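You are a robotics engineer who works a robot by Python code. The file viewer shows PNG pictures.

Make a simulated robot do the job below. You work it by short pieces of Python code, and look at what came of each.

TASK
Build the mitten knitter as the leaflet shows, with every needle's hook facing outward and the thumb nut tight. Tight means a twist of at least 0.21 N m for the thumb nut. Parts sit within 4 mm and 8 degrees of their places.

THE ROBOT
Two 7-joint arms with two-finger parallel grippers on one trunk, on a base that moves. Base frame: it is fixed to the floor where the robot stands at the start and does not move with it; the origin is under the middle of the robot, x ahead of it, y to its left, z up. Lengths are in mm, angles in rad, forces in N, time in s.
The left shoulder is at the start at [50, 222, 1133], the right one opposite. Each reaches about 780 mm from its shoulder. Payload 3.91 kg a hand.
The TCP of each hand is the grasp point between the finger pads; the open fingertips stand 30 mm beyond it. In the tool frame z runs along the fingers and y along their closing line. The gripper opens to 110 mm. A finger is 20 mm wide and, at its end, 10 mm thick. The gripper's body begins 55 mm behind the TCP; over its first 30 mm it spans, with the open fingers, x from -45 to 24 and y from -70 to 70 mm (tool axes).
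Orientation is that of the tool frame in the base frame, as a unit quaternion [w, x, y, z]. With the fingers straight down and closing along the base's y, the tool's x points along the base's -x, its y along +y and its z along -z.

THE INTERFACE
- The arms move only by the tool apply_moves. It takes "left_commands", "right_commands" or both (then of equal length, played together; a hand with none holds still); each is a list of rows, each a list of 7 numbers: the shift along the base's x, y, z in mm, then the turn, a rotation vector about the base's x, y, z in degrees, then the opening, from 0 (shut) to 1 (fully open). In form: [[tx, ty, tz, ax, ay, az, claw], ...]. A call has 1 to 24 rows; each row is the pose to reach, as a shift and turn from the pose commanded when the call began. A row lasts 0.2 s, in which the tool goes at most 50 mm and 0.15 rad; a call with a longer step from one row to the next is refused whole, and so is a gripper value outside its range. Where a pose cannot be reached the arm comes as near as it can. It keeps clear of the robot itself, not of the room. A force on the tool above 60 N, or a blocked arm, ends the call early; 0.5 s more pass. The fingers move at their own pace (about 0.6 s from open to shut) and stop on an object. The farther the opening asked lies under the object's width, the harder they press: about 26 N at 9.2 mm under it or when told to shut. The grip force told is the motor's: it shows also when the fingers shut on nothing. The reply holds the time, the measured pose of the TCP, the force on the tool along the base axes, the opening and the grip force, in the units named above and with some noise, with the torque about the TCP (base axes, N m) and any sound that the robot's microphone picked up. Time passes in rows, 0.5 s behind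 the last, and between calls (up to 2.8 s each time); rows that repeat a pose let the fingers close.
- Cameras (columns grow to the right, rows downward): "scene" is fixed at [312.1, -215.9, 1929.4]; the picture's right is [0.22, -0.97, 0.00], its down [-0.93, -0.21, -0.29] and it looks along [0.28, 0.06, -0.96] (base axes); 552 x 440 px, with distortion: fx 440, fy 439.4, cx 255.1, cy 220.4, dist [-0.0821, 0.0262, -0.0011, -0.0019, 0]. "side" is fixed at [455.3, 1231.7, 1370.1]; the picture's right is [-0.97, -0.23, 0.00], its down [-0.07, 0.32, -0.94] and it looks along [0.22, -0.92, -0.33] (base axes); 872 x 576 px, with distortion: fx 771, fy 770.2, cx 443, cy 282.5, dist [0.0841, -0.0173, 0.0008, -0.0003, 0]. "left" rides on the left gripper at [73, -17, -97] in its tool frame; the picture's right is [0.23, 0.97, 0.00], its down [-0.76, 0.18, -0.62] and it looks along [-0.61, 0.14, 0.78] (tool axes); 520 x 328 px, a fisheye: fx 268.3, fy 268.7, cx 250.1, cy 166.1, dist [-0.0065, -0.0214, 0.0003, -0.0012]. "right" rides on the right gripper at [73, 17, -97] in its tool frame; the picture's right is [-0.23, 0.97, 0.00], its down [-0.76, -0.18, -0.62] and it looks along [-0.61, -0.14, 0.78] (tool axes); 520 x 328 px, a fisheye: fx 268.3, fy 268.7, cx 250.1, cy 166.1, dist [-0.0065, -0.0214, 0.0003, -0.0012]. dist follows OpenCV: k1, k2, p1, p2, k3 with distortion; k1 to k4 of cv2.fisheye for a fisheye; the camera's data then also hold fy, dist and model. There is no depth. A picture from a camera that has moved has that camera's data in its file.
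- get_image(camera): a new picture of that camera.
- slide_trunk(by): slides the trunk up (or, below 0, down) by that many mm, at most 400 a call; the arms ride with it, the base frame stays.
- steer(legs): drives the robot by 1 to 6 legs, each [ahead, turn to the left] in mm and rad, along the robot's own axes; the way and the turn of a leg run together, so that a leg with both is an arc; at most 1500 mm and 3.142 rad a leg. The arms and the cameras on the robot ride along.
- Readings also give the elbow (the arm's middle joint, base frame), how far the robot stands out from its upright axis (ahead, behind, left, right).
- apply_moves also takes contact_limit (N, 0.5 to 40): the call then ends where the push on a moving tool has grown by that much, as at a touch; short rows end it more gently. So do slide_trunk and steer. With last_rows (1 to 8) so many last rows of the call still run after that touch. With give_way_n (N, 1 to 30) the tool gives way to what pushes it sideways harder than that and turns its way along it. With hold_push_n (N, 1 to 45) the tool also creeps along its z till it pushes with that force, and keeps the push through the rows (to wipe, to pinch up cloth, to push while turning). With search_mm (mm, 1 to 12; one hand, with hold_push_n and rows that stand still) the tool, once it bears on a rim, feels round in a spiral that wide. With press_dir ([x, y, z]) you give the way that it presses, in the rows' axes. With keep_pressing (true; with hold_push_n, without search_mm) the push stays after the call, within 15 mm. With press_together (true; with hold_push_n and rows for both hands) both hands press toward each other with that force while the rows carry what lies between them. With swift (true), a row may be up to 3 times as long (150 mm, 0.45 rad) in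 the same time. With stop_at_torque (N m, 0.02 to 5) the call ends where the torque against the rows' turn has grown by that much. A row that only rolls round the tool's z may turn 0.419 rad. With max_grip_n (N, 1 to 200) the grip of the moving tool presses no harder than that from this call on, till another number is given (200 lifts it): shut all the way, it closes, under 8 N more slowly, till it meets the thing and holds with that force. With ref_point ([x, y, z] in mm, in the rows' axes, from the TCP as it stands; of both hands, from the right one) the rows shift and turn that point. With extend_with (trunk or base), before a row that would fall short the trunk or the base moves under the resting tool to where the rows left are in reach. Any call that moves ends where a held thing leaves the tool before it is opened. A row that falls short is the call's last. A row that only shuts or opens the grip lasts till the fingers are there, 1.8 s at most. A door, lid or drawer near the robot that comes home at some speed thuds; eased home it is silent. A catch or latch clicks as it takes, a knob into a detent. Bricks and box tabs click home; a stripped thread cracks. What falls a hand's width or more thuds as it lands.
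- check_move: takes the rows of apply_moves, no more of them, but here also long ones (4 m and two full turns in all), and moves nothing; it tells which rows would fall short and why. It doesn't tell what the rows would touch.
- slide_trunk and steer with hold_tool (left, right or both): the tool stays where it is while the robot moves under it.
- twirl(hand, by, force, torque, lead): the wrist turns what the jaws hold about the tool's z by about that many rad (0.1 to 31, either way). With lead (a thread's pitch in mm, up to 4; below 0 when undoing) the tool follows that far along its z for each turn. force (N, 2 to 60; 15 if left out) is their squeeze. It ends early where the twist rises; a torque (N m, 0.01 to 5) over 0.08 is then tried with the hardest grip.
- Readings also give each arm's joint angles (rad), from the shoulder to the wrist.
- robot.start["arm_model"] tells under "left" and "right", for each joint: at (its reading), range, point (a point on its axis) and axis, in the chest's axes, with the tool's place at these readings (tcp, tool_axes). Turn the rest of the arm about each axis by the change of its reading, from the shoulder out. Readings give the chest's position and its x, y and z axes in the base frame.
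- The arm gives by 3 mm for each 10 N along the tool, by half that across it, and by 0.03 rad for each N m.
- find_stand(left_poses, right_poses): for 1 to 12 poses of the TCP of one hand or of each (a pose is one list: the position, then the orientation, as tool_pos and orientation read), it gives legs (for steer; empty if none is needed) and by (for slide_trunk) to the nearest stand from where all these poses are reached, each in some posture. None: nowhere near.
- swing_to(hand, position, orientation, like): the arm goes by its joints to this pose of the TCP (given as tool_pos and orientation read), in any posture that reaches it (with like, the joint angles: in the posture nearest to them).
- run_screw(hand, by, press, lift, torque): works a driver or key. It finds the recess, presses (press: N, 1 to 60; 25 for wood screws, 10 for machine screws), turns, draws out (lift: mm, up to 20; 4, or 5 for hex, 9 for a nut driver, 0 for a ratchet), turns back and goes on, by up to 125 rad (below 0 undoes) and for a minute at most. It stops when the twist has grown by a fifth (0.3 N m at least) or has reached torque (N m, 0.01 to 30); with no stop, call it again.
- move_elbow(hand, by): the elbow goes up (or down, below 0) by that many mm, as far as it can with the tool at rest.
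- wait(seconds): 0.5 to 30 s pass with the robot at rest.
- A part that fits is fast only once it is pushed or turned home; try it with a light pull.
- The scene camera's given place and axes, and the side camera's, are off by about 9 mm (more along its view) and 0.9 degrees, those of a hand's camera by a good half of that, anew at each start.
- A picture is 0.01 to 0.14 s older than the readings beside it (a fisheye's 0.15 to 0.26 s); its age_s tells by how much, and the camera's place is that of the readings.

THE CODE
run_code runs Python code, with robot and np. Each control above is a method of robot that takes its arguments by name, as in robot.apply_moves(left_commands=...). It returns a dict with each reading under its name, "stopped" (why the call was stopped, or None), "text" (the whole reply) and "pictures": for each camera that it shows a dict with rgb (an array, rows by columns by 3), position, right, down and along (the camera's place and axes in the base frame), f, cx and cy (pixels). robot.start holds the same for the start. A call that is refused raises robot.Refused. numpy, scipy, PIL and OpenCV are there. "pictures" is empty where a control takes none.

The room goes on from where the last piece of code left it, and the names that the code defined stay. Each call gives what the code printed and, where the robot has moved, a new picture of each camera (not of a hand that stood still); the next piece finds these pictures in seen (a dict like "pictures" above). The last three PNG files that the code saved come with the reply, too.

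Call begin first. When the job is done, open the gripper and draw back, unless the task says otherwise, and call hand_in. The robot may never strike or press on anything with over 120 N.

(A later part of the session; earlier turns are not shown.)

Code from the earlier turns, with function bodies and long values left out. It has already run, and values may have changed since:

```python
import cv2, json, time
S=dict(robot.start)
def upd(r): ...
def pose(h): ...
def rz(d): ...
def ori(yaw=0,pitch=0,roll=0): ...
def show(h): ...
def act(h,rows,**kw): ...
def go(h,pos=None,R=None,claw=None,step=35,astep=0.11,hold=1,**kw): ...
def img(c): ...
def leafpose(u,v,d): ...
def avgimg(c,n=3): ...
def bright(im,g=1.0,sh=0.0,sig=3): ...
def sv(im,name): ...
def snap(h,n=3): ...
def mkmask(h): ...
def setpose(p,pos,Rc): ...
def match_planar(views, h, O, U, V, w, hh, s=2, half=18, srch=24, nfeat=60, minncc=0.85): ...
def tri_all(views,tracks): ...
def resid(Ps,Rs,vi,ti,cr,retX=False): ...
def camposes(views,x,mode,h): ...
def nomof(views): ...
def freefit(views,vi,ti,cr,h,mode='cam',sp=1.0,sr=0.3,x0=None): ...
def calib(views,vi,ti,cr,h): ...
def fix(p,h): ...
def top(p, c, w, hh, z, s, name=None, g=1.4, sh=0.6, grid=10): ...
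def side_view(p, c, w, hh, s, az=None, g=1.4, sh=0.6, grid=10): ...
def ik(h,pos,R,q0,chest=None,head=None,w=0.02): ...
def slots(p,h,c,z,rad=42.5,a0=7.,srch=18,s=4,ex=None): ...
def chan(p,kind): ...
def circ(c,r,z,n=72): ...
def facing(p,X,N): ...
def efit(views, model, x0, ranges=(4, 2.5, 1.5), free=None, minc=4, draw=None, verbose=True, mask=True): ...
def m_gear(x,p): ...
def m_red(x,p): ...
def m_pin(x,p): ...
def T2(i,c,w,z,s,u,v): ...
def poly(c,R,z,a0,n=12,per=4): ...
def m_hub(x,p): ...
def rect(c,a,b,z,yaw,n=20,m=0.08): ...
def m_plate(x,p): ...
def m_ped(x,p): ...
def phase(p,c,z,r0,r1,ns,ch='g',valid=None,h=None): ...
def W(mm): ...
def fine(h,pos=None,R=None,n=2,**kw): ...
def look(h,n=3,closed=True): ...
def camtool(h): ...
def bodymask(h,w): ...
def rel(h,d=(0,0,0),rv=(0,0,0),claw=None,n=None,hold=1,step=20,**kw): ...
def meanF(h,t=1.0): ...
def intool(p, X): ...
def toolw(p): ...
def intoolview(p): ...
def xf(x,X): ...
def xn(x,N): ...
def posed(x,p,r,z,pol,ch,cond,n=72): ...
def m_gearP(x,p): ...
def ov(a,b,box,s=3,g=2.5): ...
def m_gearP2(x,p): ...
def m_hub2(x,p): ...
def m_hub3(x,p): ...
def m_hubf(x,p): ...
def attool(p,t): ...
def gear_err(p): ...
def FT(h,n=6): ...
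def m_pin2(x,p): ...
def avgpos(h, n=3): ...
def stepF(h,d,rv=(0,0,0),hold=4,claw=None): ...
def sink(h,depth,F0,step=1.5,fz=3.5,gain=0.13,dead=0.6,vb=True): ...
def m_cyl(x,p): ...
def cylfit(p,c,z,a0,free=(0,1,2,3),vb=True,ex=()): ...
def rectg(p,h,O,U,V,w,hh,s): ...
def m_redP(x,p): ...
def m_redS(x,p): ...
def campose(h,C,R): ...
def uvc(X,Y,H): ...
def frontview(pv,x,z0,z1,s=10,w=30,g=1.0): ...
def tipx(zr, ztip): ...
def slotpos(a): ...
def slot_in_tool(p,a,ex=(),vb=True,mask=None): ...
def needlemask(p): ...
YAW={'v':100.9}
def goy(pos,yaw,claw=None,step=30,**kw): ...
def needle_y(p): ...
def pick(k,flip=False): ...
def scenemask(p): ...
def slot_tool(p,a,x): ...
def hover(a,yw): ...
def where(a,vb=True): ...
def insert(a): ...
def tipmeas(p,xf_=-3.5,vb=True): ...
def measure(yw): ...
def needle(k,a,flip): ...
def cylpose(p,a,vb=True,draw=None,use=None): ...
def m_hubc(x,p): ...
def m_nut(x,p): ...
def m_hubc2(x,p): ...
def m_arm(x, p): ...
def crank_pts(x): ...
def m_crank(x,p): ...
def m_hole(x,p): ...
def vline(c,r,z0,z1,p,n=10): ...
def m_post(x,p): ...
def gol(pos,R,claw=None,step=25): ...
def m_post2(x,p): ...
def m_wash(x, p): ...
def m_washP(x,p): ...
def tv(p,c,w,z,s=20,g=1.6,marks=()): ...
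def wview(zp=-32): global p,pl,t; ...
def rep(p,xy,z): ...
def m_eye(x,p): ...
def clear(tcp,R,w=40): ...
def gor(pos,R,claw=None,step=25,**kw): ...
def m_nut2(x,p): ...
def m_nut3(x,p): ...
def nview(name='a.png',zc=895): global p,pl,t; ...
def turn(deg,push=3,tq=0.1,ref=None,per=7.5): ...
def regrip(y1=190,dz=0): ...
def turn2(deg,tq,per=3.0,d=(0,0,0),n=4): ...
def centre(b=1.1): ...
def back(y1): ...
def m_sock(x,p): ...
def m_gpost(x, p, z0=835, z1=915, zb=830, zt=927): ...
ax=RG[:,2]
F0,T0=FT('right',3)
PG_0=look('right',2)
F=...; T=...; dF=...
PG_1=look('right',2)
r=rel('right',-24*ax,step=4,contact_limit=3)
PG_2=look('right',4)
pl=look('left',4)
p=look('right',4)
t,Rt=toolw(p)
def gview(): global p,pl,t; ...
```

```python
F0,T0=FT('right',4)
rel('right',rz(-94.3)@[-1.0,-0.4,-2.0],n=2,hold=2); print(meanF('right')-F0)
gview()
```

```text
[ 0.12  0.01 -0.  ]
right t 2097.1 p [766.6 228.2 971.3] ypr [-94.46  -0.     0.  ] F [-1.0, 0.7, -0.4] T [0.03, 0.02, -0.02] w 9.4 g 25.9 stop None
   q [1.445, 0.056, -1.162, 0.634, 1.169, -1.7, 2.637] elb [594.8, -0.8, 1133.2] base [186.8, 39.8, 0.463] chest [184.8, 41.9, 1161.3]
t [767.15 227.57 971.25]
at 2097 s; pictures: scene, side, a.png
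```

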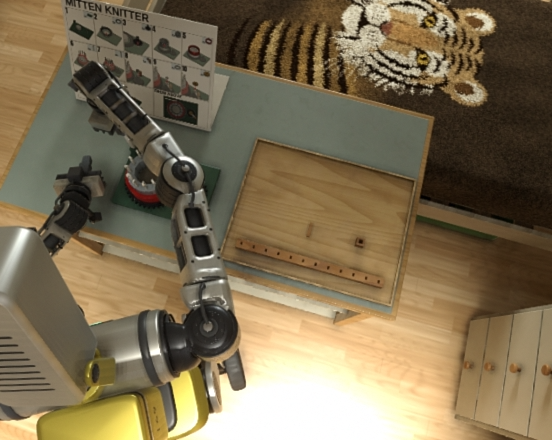

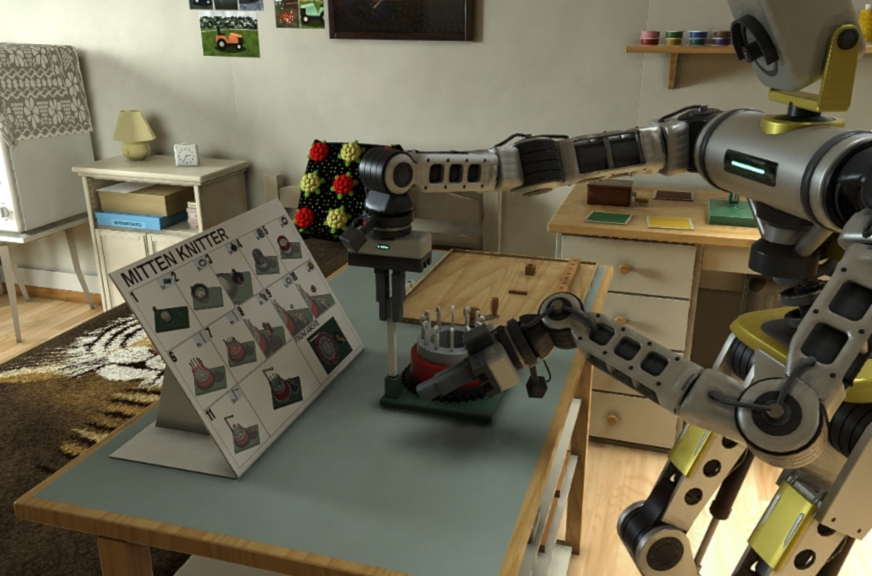

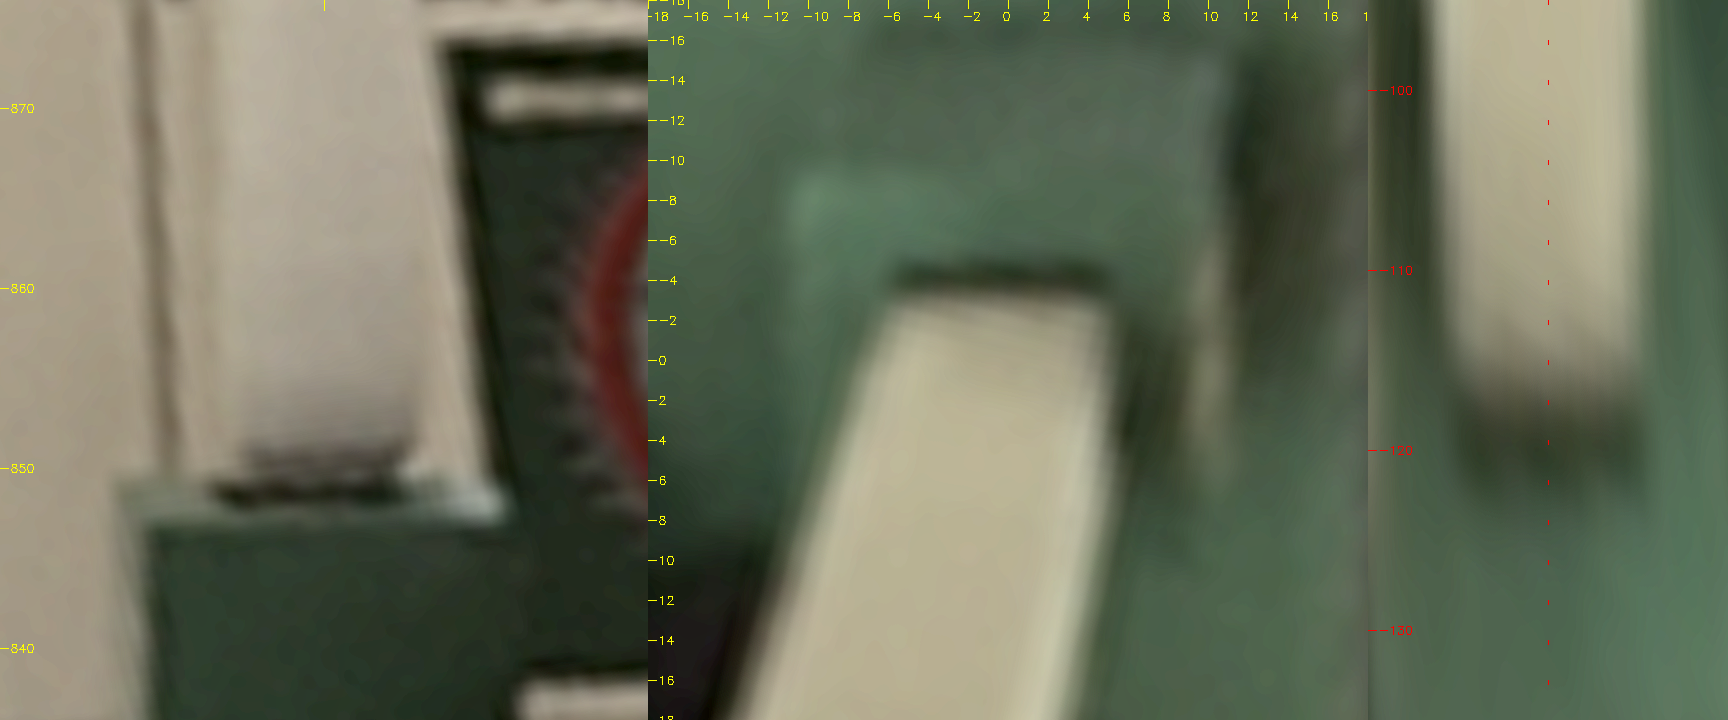

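```python
F,T=stepF('right',rz(-94.3)@[-0.3,0,-0.4]); print(F-F0)
ok,done,dF,tot=sink('right',6,F0,step=0.8,fz=2,dead=0.4,gain=0.3); print(ok,done,dF,tot)
if ok:
    ok,done,dF,tot=sink('right',34,F0,step=1.5,fz=3,dead=0.4,gain=0.25); print(ok,done,dF,tot)
pl=look('left',4); p=look('right',3); t,Rt=toolw(p); print(t); show('right')
sv(np.hstack([side_view(pl,(766,227,875),90,130,6,g=1.6),bright(cv2.resize(p['rgb'][0:195,170:330],None,fx=4,fy=4,interpolation=cv2.INTER_CUBIC),1.5)]),'a.png')
```

```text
[0.02 0.01 0.17]
  6.0 [767.6 228.8 964.5] [-0.09  0.15 -0.11] [ 0.03 -0.03  0.02]
True 6.0 [-0.09  0.15 -0.11] [-0.05  0.04]
  28.5 [767.5 228.6 937.5] [ 0.2  -0.72  3.77] [-0.03 -0.01 -0.01]
   relieved [767.5 228.6 937.5] [ 0.03 -0.61  3.48]
False 28.5 [ 0.03 -0.61  3.48] [ 0.04 -0.19]
[767.55 228.42 937.49]
right t 2130.0 p [767.5 228.6 937.5] ypr [-94.46  -0.     0.  ] F [0.0, -0.8, 3.7] T [-0.03, -0.04, 0.0] w 9.4 g 26.0 stop None
   q [1.414, 0.056, -1.237, 0.62, 1.215, -1.627, 2.635] elb [592.8, -0.6, 1118.6] base [186.8, 39.8, 0.463] chest [184.3, 42.5, 1158.5]
at 2130 s; pictures: scene, right, side, a.png
```

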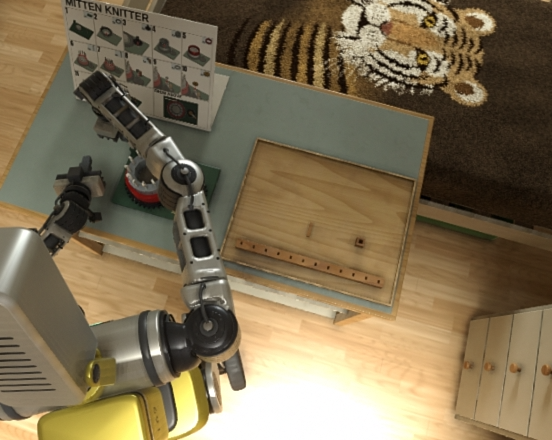

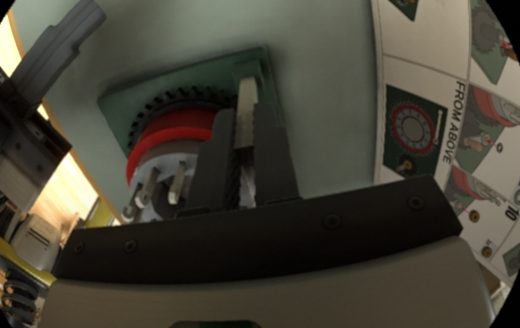

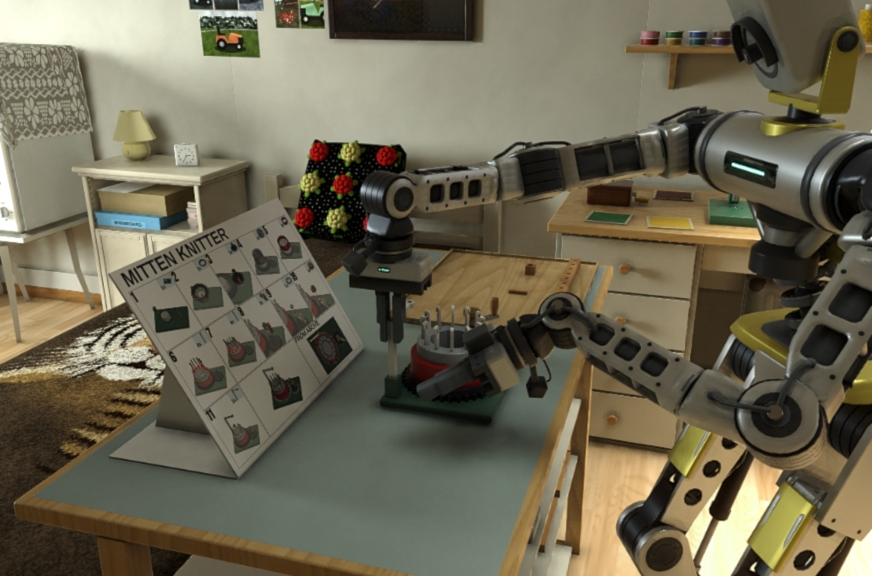

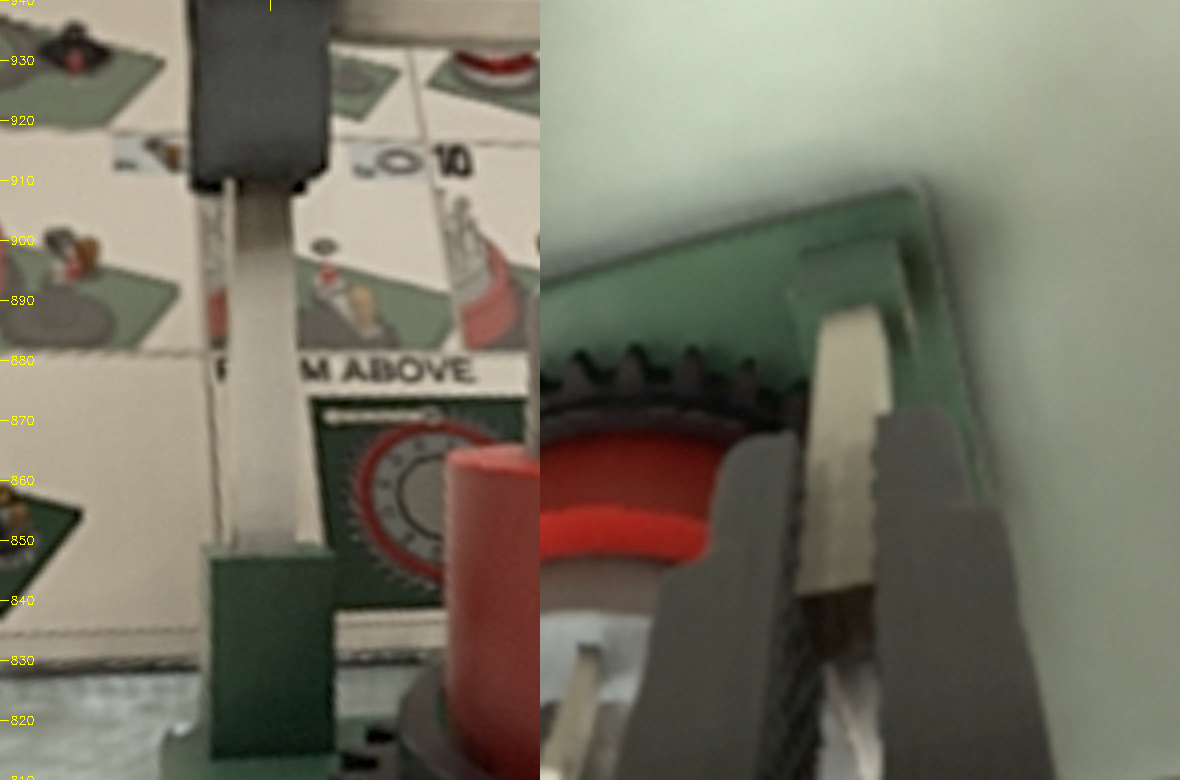

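```python
F,T=stepF('right',(0,0,-2)); print(F-F0,pose('right')[0])
F,T=stepF('right',(0,0,2.8)); print(F-F0,pose('right')[0])
rel('right',claw=W(14),n=2,hold=1); rel('right',claw=W(26),n=1,hold=2)
r=rel('right',(0,0,45),step=6,contact_limit=3); assert not r['stopped']
goy((766,227,1030),-94.3,claw=W(110))
VF=[look('right',3)]
goy((735,150,1040),-40); VF.append(look('right',3))
goy((735,130,1030),0); VF.append(look('right',3))
goy((690,190,1030),90); VF.append(look('right',3))
goy((645,160,1030),180); VF.append(look('right',3))
goy((690,110,1030),-85); VF.append(look('right',3))
pl=look('left',3)
sv(np.vstack([np.hstack([top(q,(700,160),170,170,923,3.4,g=1.4) for q in VF[i:i+3]]) for i in (0,3)]),'a.png')
sv(np.vstack([np.hstack([bright(q['rgb'],1.4) for q in VF[i:i+3]]) for i in (0,3)]),'b.png'); show('right')
```

```text
[-0.44 -1.03  5.25] [767.5 228.6 937.5]
[ 0.06 -0.74  2.5 ] [767.5 228.6 937.6]
right t 2161.6 p [ 690.6  109.4 1030.2] ypr [-85.22  -0.01  -0.16] F [-0.2, -1.0, -0.5] T [-0.02, -0.03, 0.0] w 109.7 g 0.0 stop None
   q [1.384, 0.578, -1.101, 1.574, 1.407, -1.934, 2.882] elb [622.7, -153.5, 1119.9] base [186.8, 39.8, 0.463] chest [185.0, 43.2, 1159.5]
at 2162 s; pictures: scene, right, side, a.png, b.png
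```

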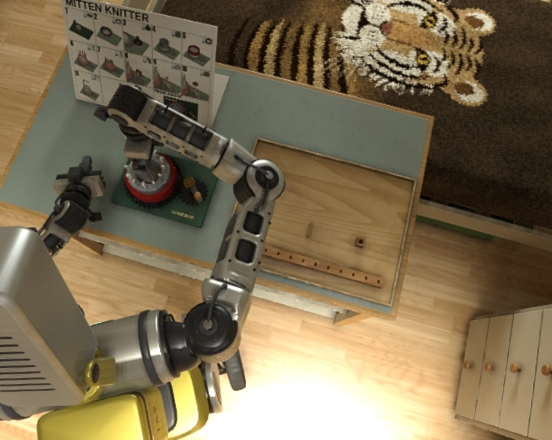

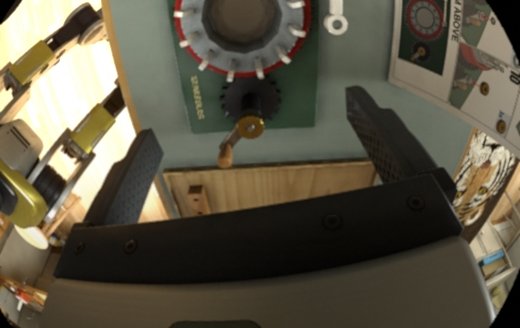

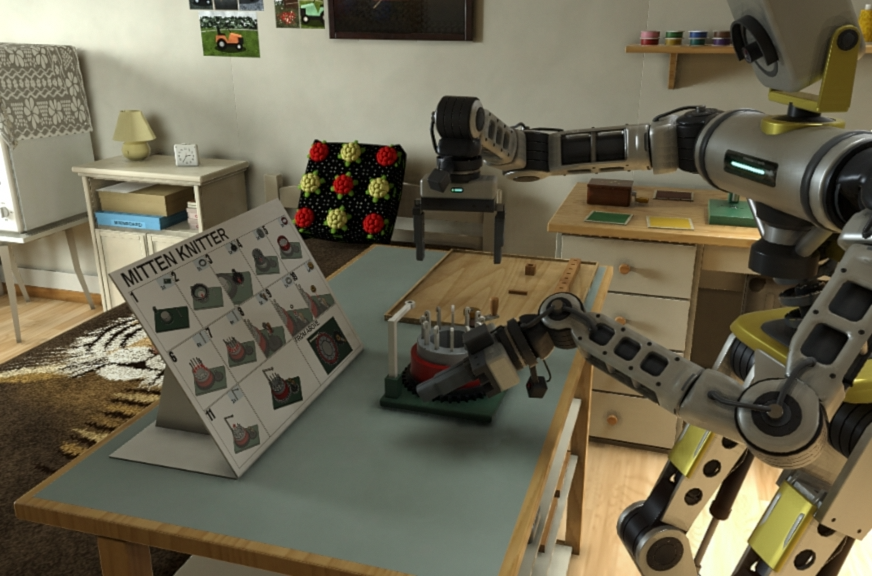

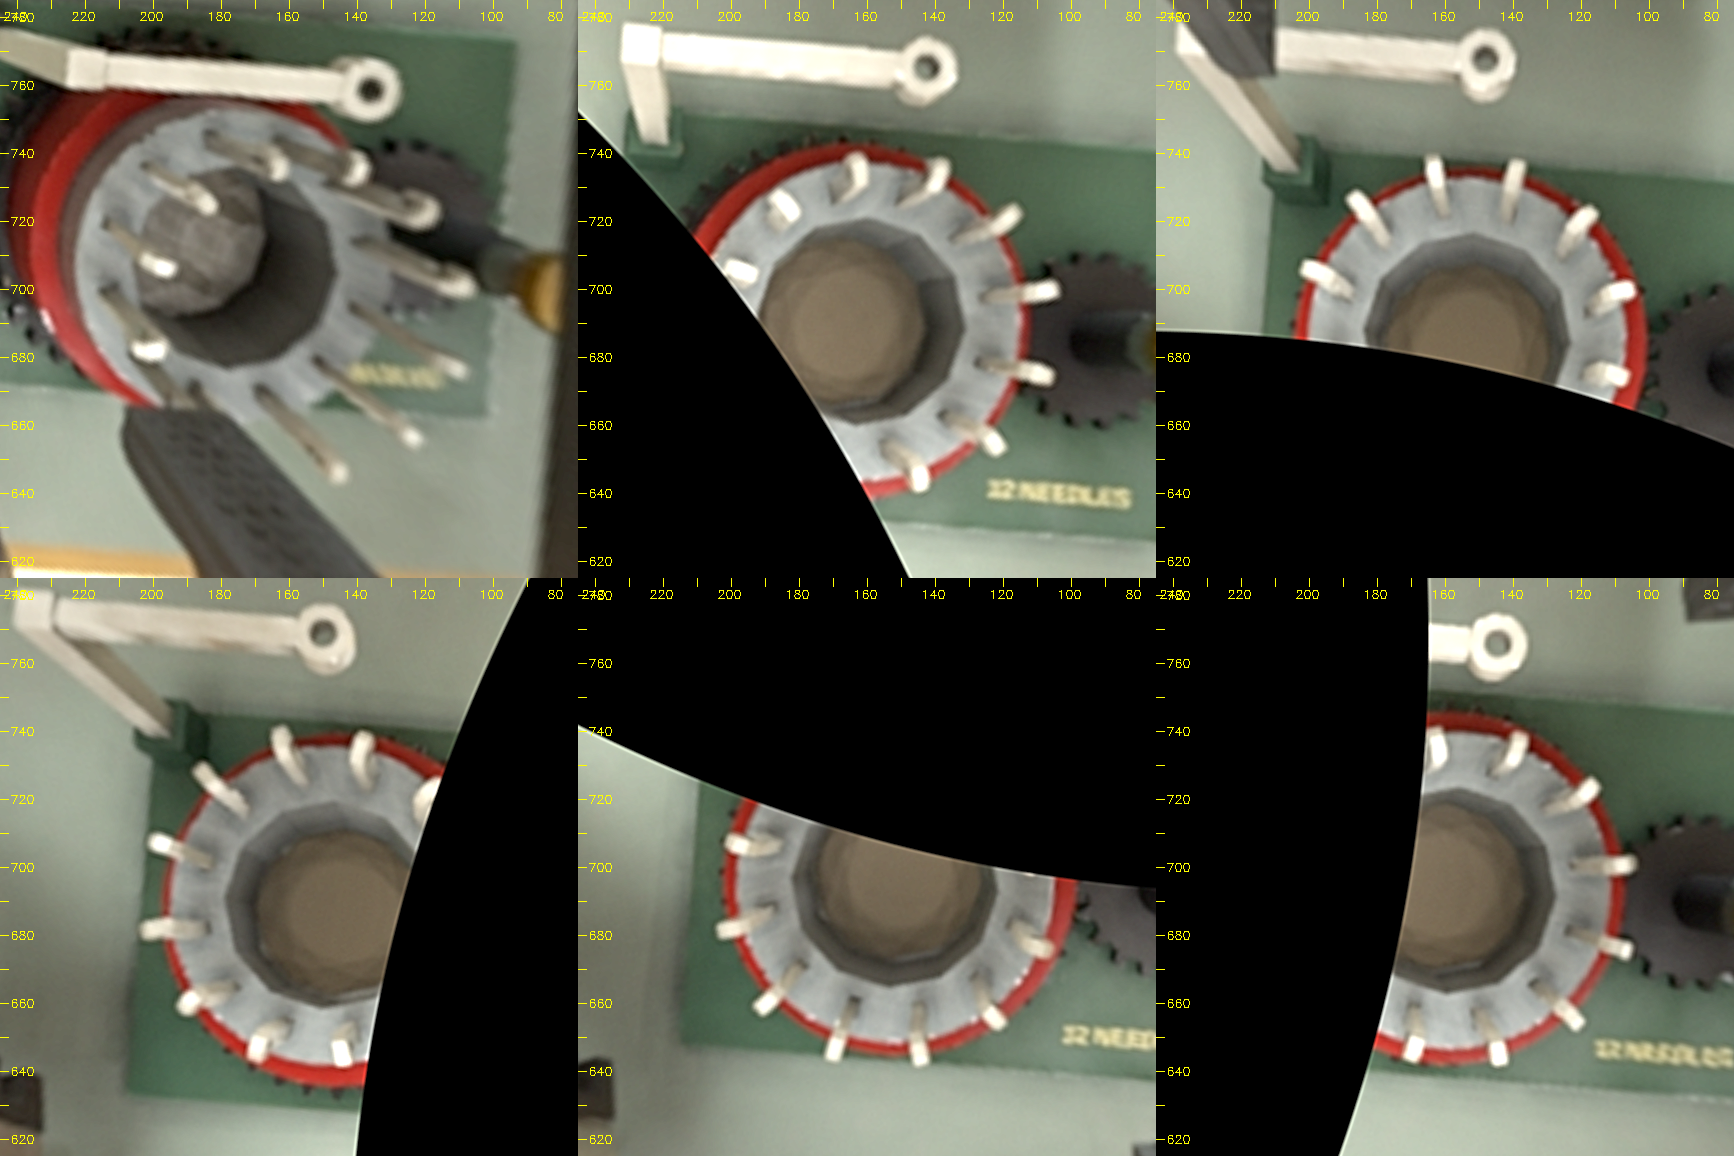

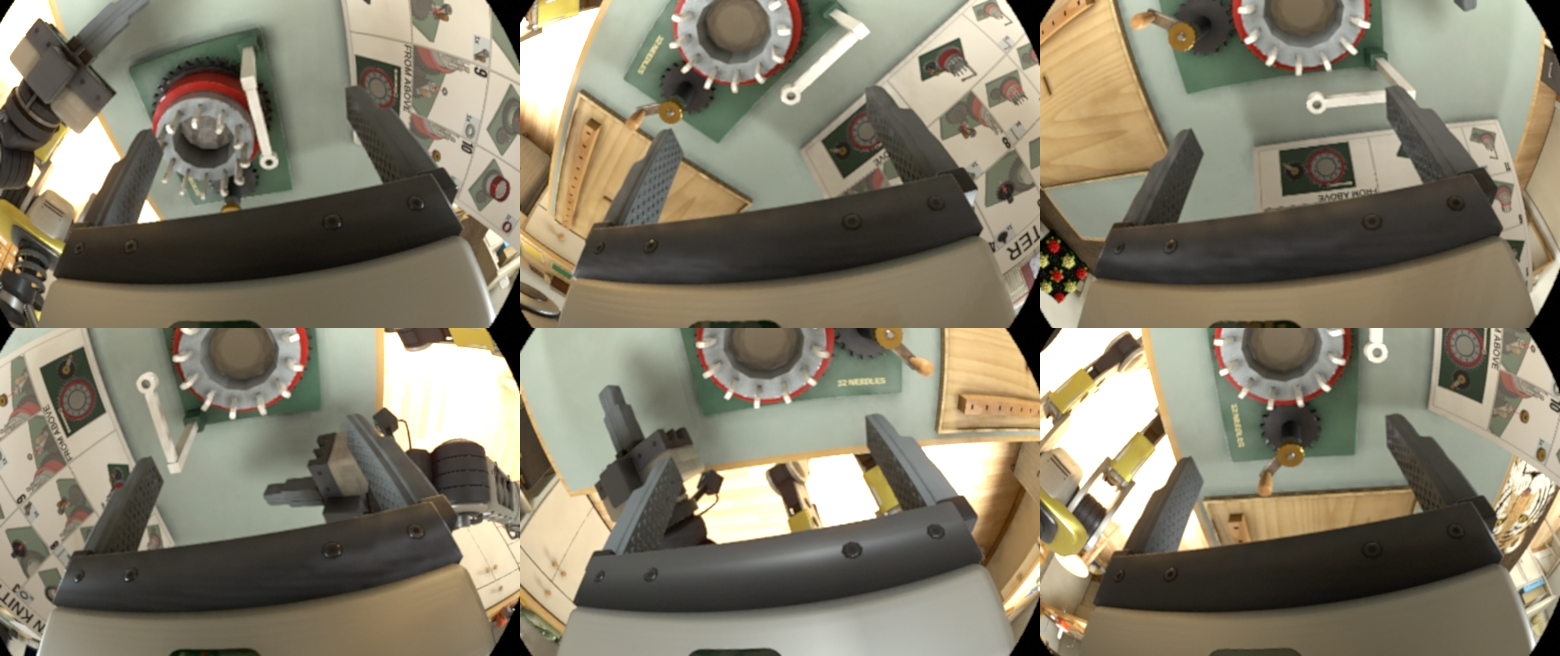

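```python
xe2=efit(VF[:4]+VF[5:],m_eye,[763,149,936,8],ranges=(4,2.5,1.5))
xg4=efit(VF[:4],lambda x,p:m_gpost(x,p,z0=858,z1=925,zb=849,zt=937),[766.2,227.1,766.5,226,5.2,-4.3],free=[0,1,2,3,4])
print('lean',np.degrees((xg4[2:4]-xg4[:2])/88),'arm az',np.degrees(np.arctan2(xe2[1]-xg4[3],xe2[0]-xg4[2])))
goy((700,60,1060),-40)
goy((620,-160,1060),0)
gol((630,310,900),ori(0,62)); gol((590,300,915),ori(-25,62),claw=1.0)
pl=look('left',4); pa=avgimg('scene',3)
sv(side_view(pl,(700,150,885),240,160,6,g=1.6),'a.png')
sv(np.hstack([top(pa,(690,120),300,220,860,3,g=1.3),bright(cv2.resize(avgimg('side',3)['rgb'][270:435,290:560],None,fx=4,fy=4,interpolation=cv2.INTER_CUBIC),1.3,0.6)]),'b.png')
```

```text
fit [760.75 147.45 937.34   8.41] n 102 med 0.33
fit [767.17 227.12 765.92 224.77   5.14  -4.3 ] n 77 med 0.25
lean [-0.81 -1.53] arm az -93.82720505928913
at 2168 s; pictures: scene, right, left, side, a.png, b.png
```

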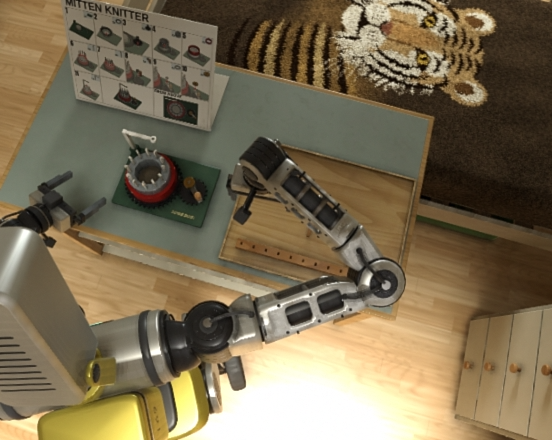

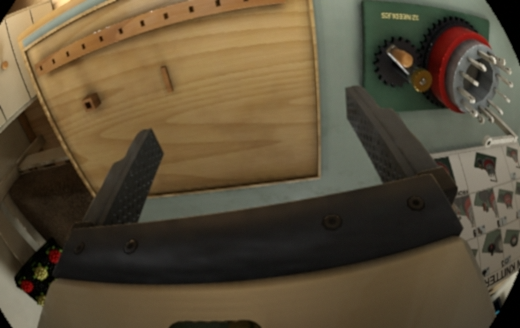

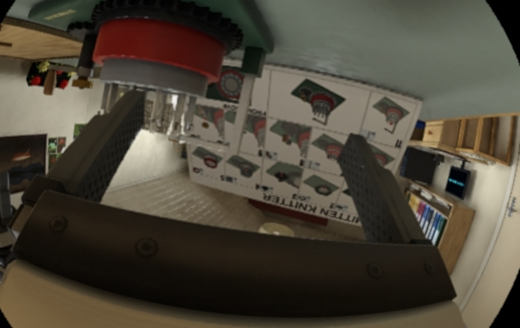

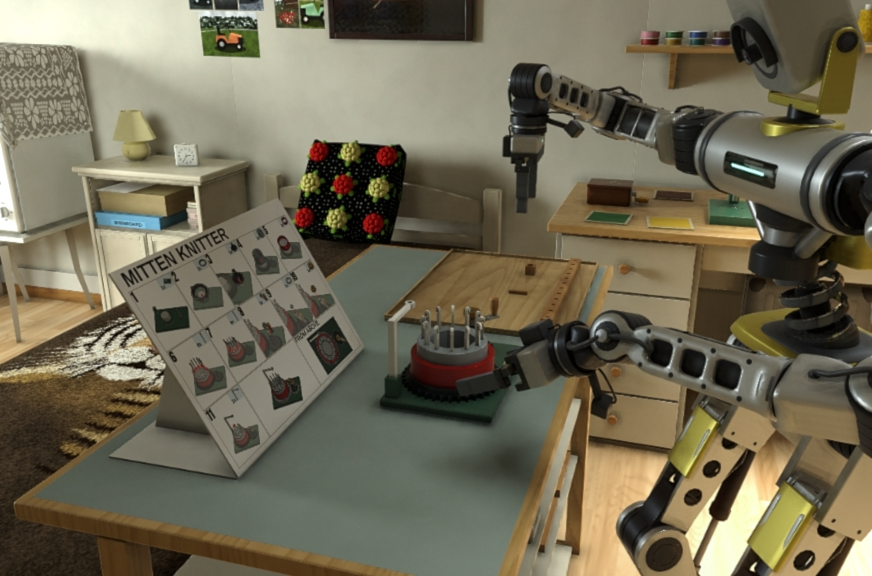

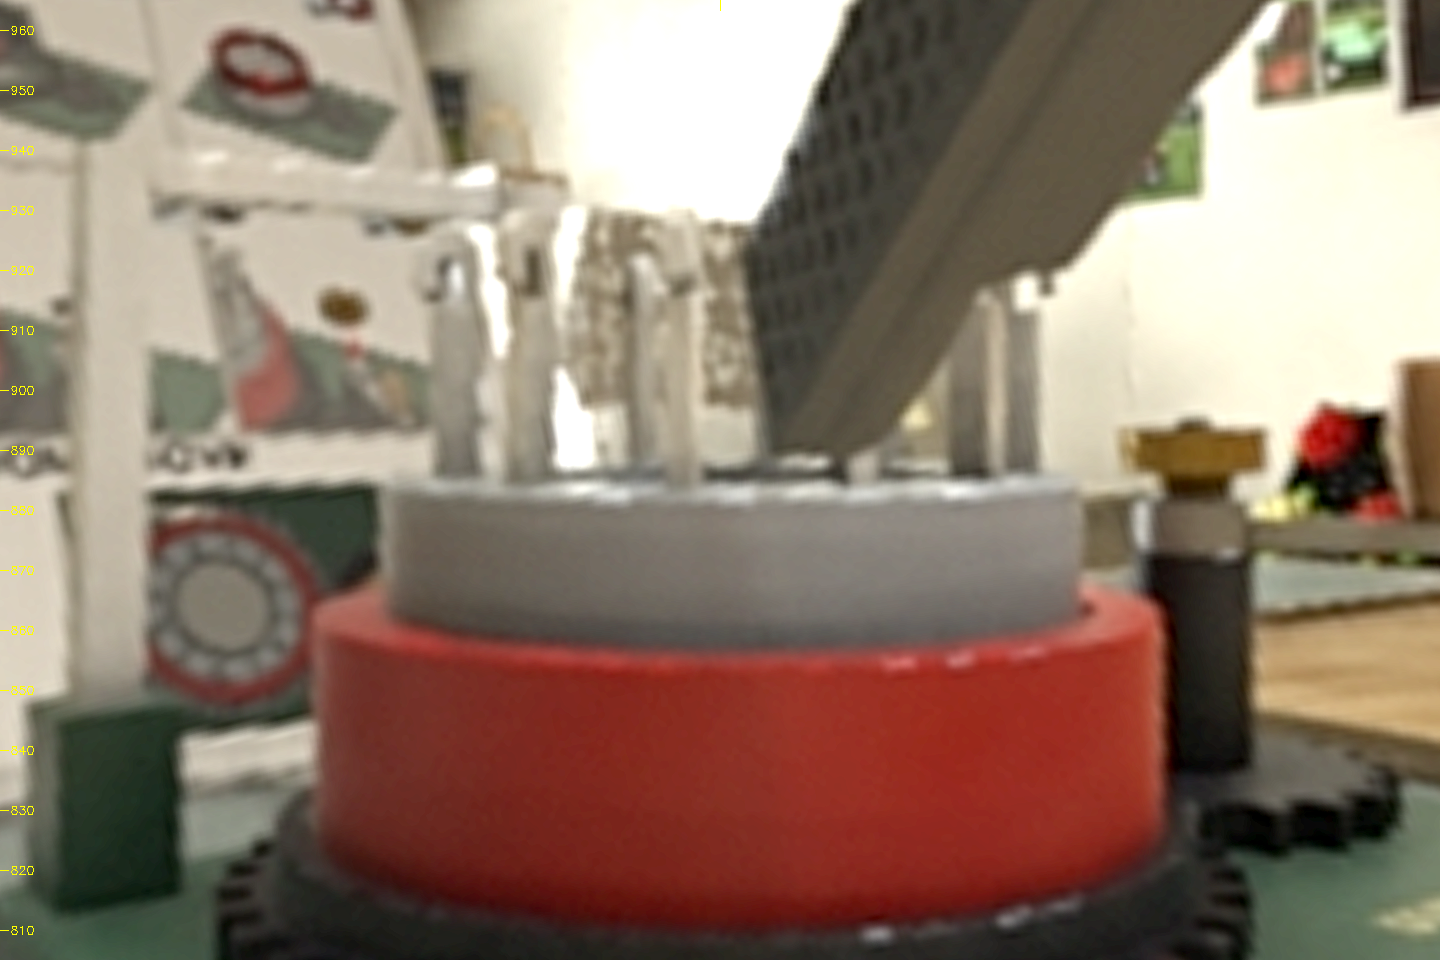

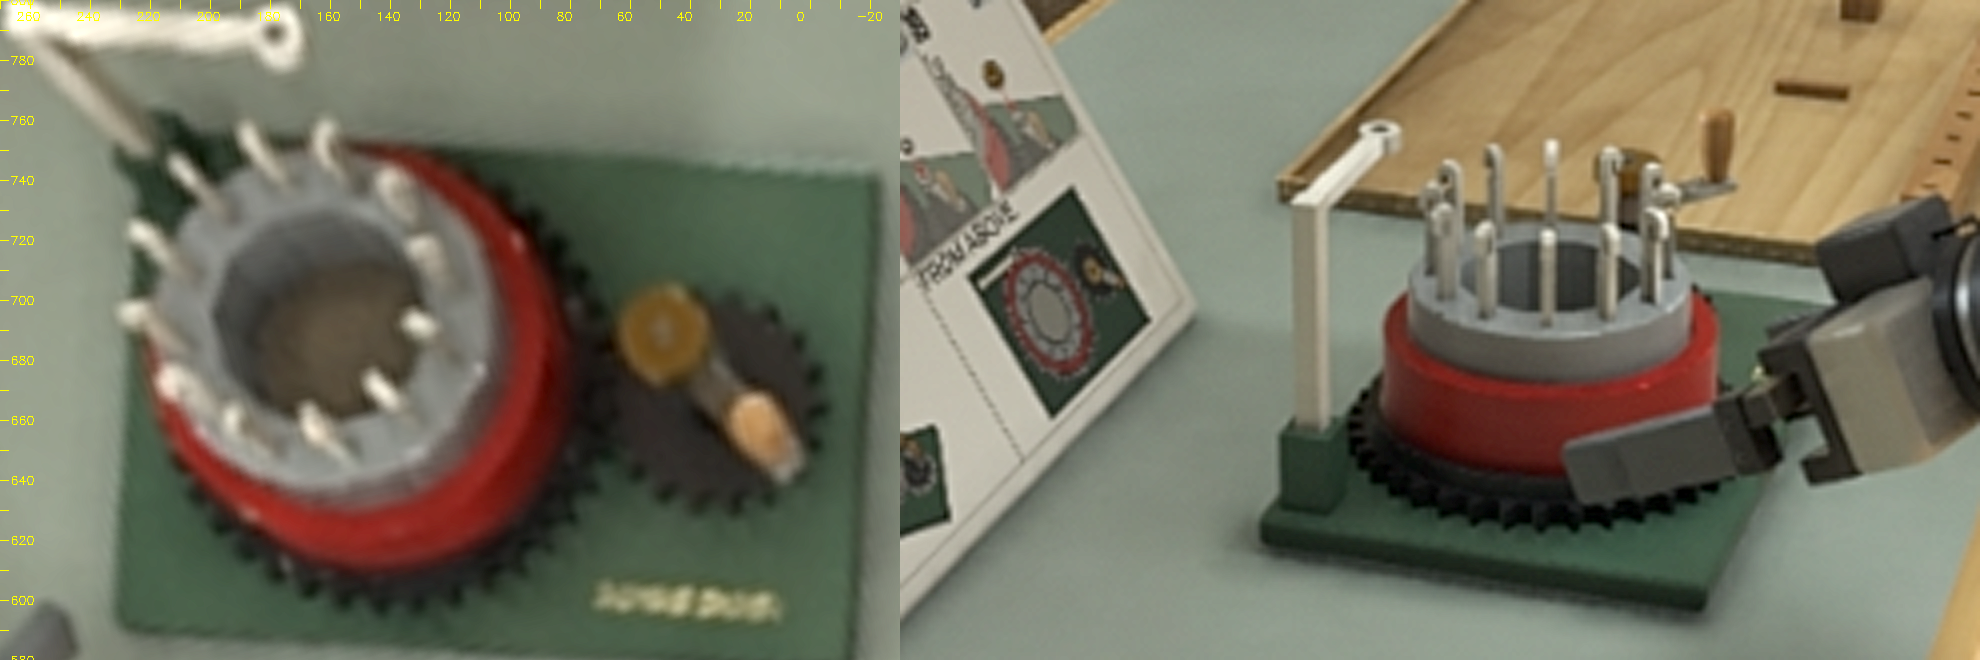

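```python
gol((530,340,1000),ori(-10,50),claw=1.0)
goy((560,-200,1080),0,claw=1.0)
r=upd(robot.wait(seconds=2)); show('left'); show('right')
a0=robot.start['pictures']; sv(np.hstack([a0['scene']['rgb'],avgimg('scene',2)['rgb']]),'a.png'); sv(np.hstack([a0['side']['rgb'],avgimg('side',2)['rgb']]),'b.png')
```

```text
left t 2173.0 p [530.2 338.1 999.5] ypr [-9.93 50.15 -0.17] F [0.2, 0.5, -0.6] T [0.02, 0.0, -0.02] w 109.9 g 0.1 stop None
   q [1.04, 0.983, -1.129, 2.297, 0.824, -1.031, 0.696] elb [167.5, 544.1, 1072.0] base [186.8, 39.8, 0.463] chest [184.0, 42.3, 1158.7]
right t 2173.0 p [ 560.2 -199.7 1080.1] ypr [ 0.11  0.11 -0.23] F [-0.3, 0.0, 0.0] T [0.04, -0.01, 0.0] w 109.7 g 0.1 stop None
   q [1.379, 1.855, -0.932, 2.34, 1.932, -1.854, 1.012] elb [401.5, -422.3, 1184.0] base [186.8, 39.8, 0.463] chest [184.0, 42.3, 1158.7]
at 2173 s; pictures: scene, right, left, side, a.png, b.png
```

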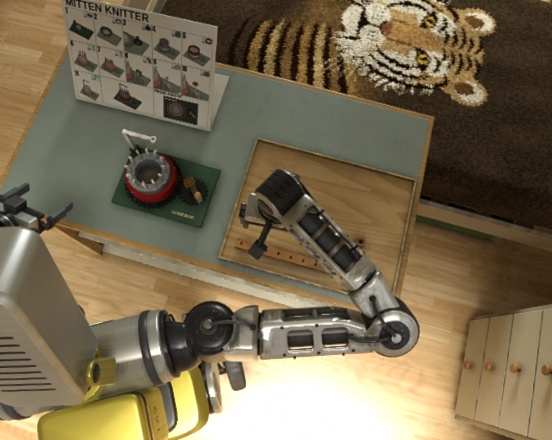

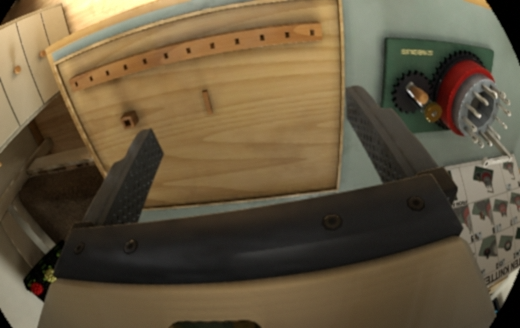

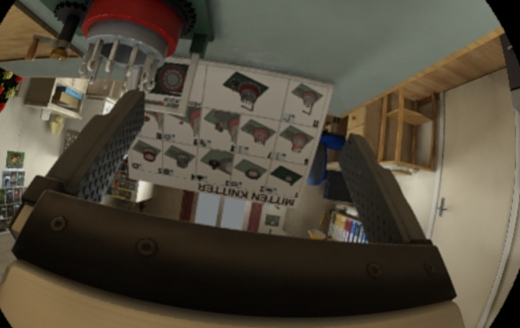

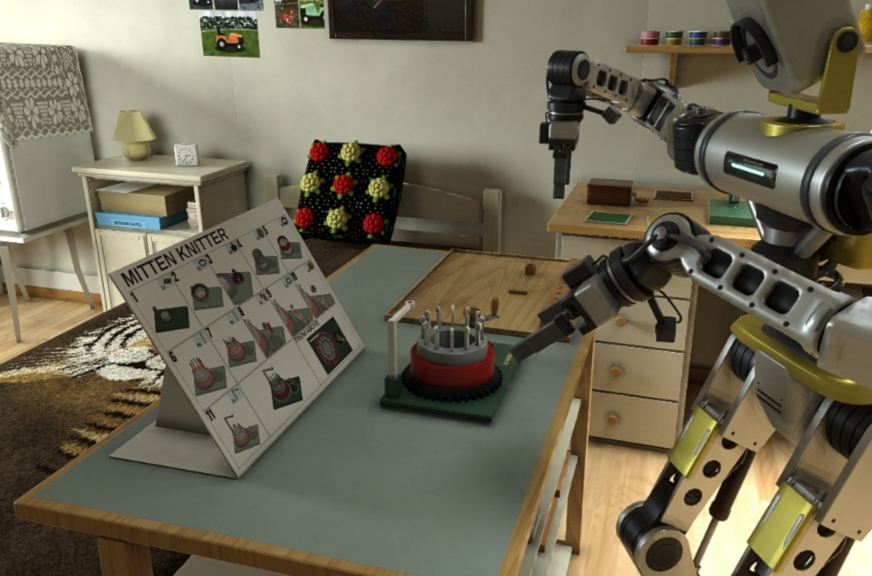

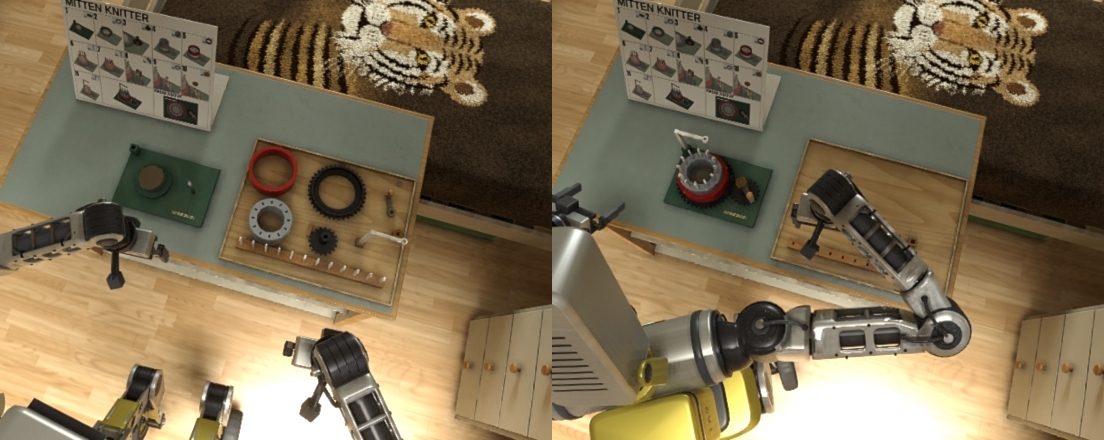

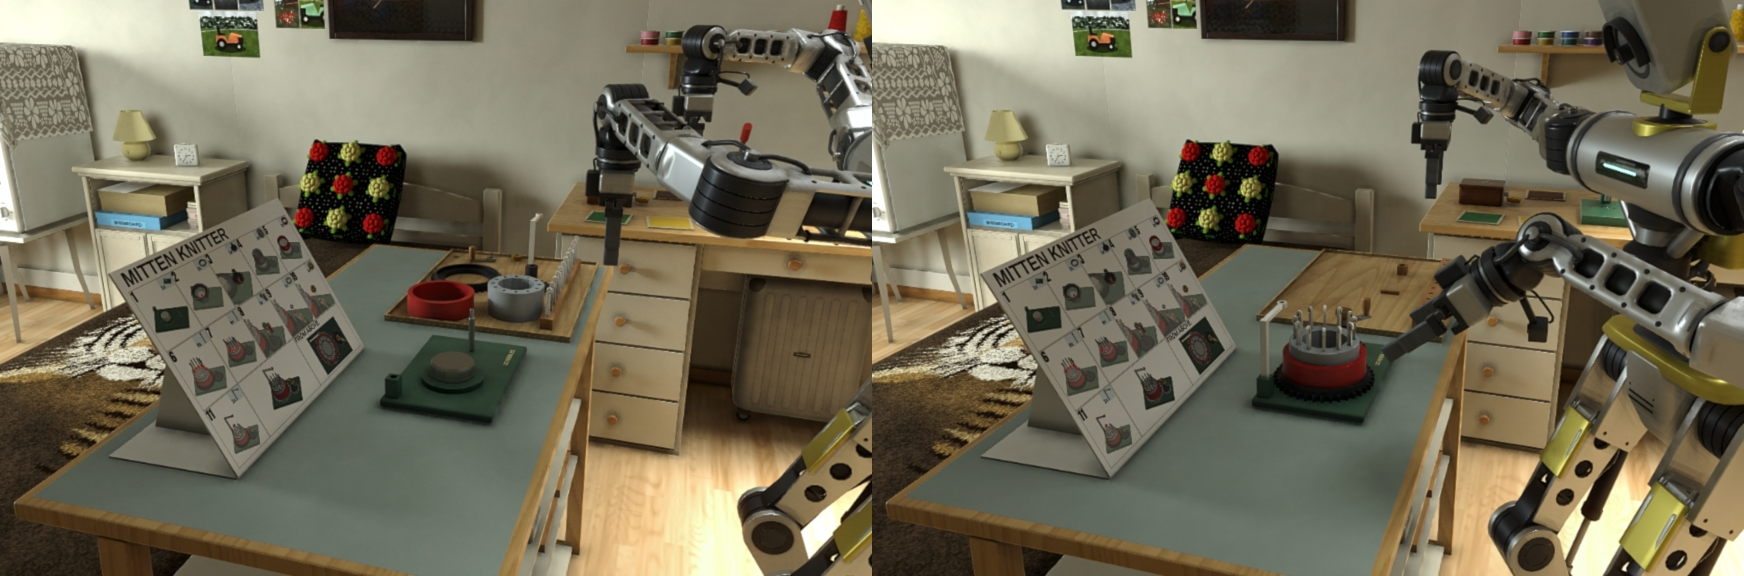

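Request:
hand_in()

```text
Handed in.
```

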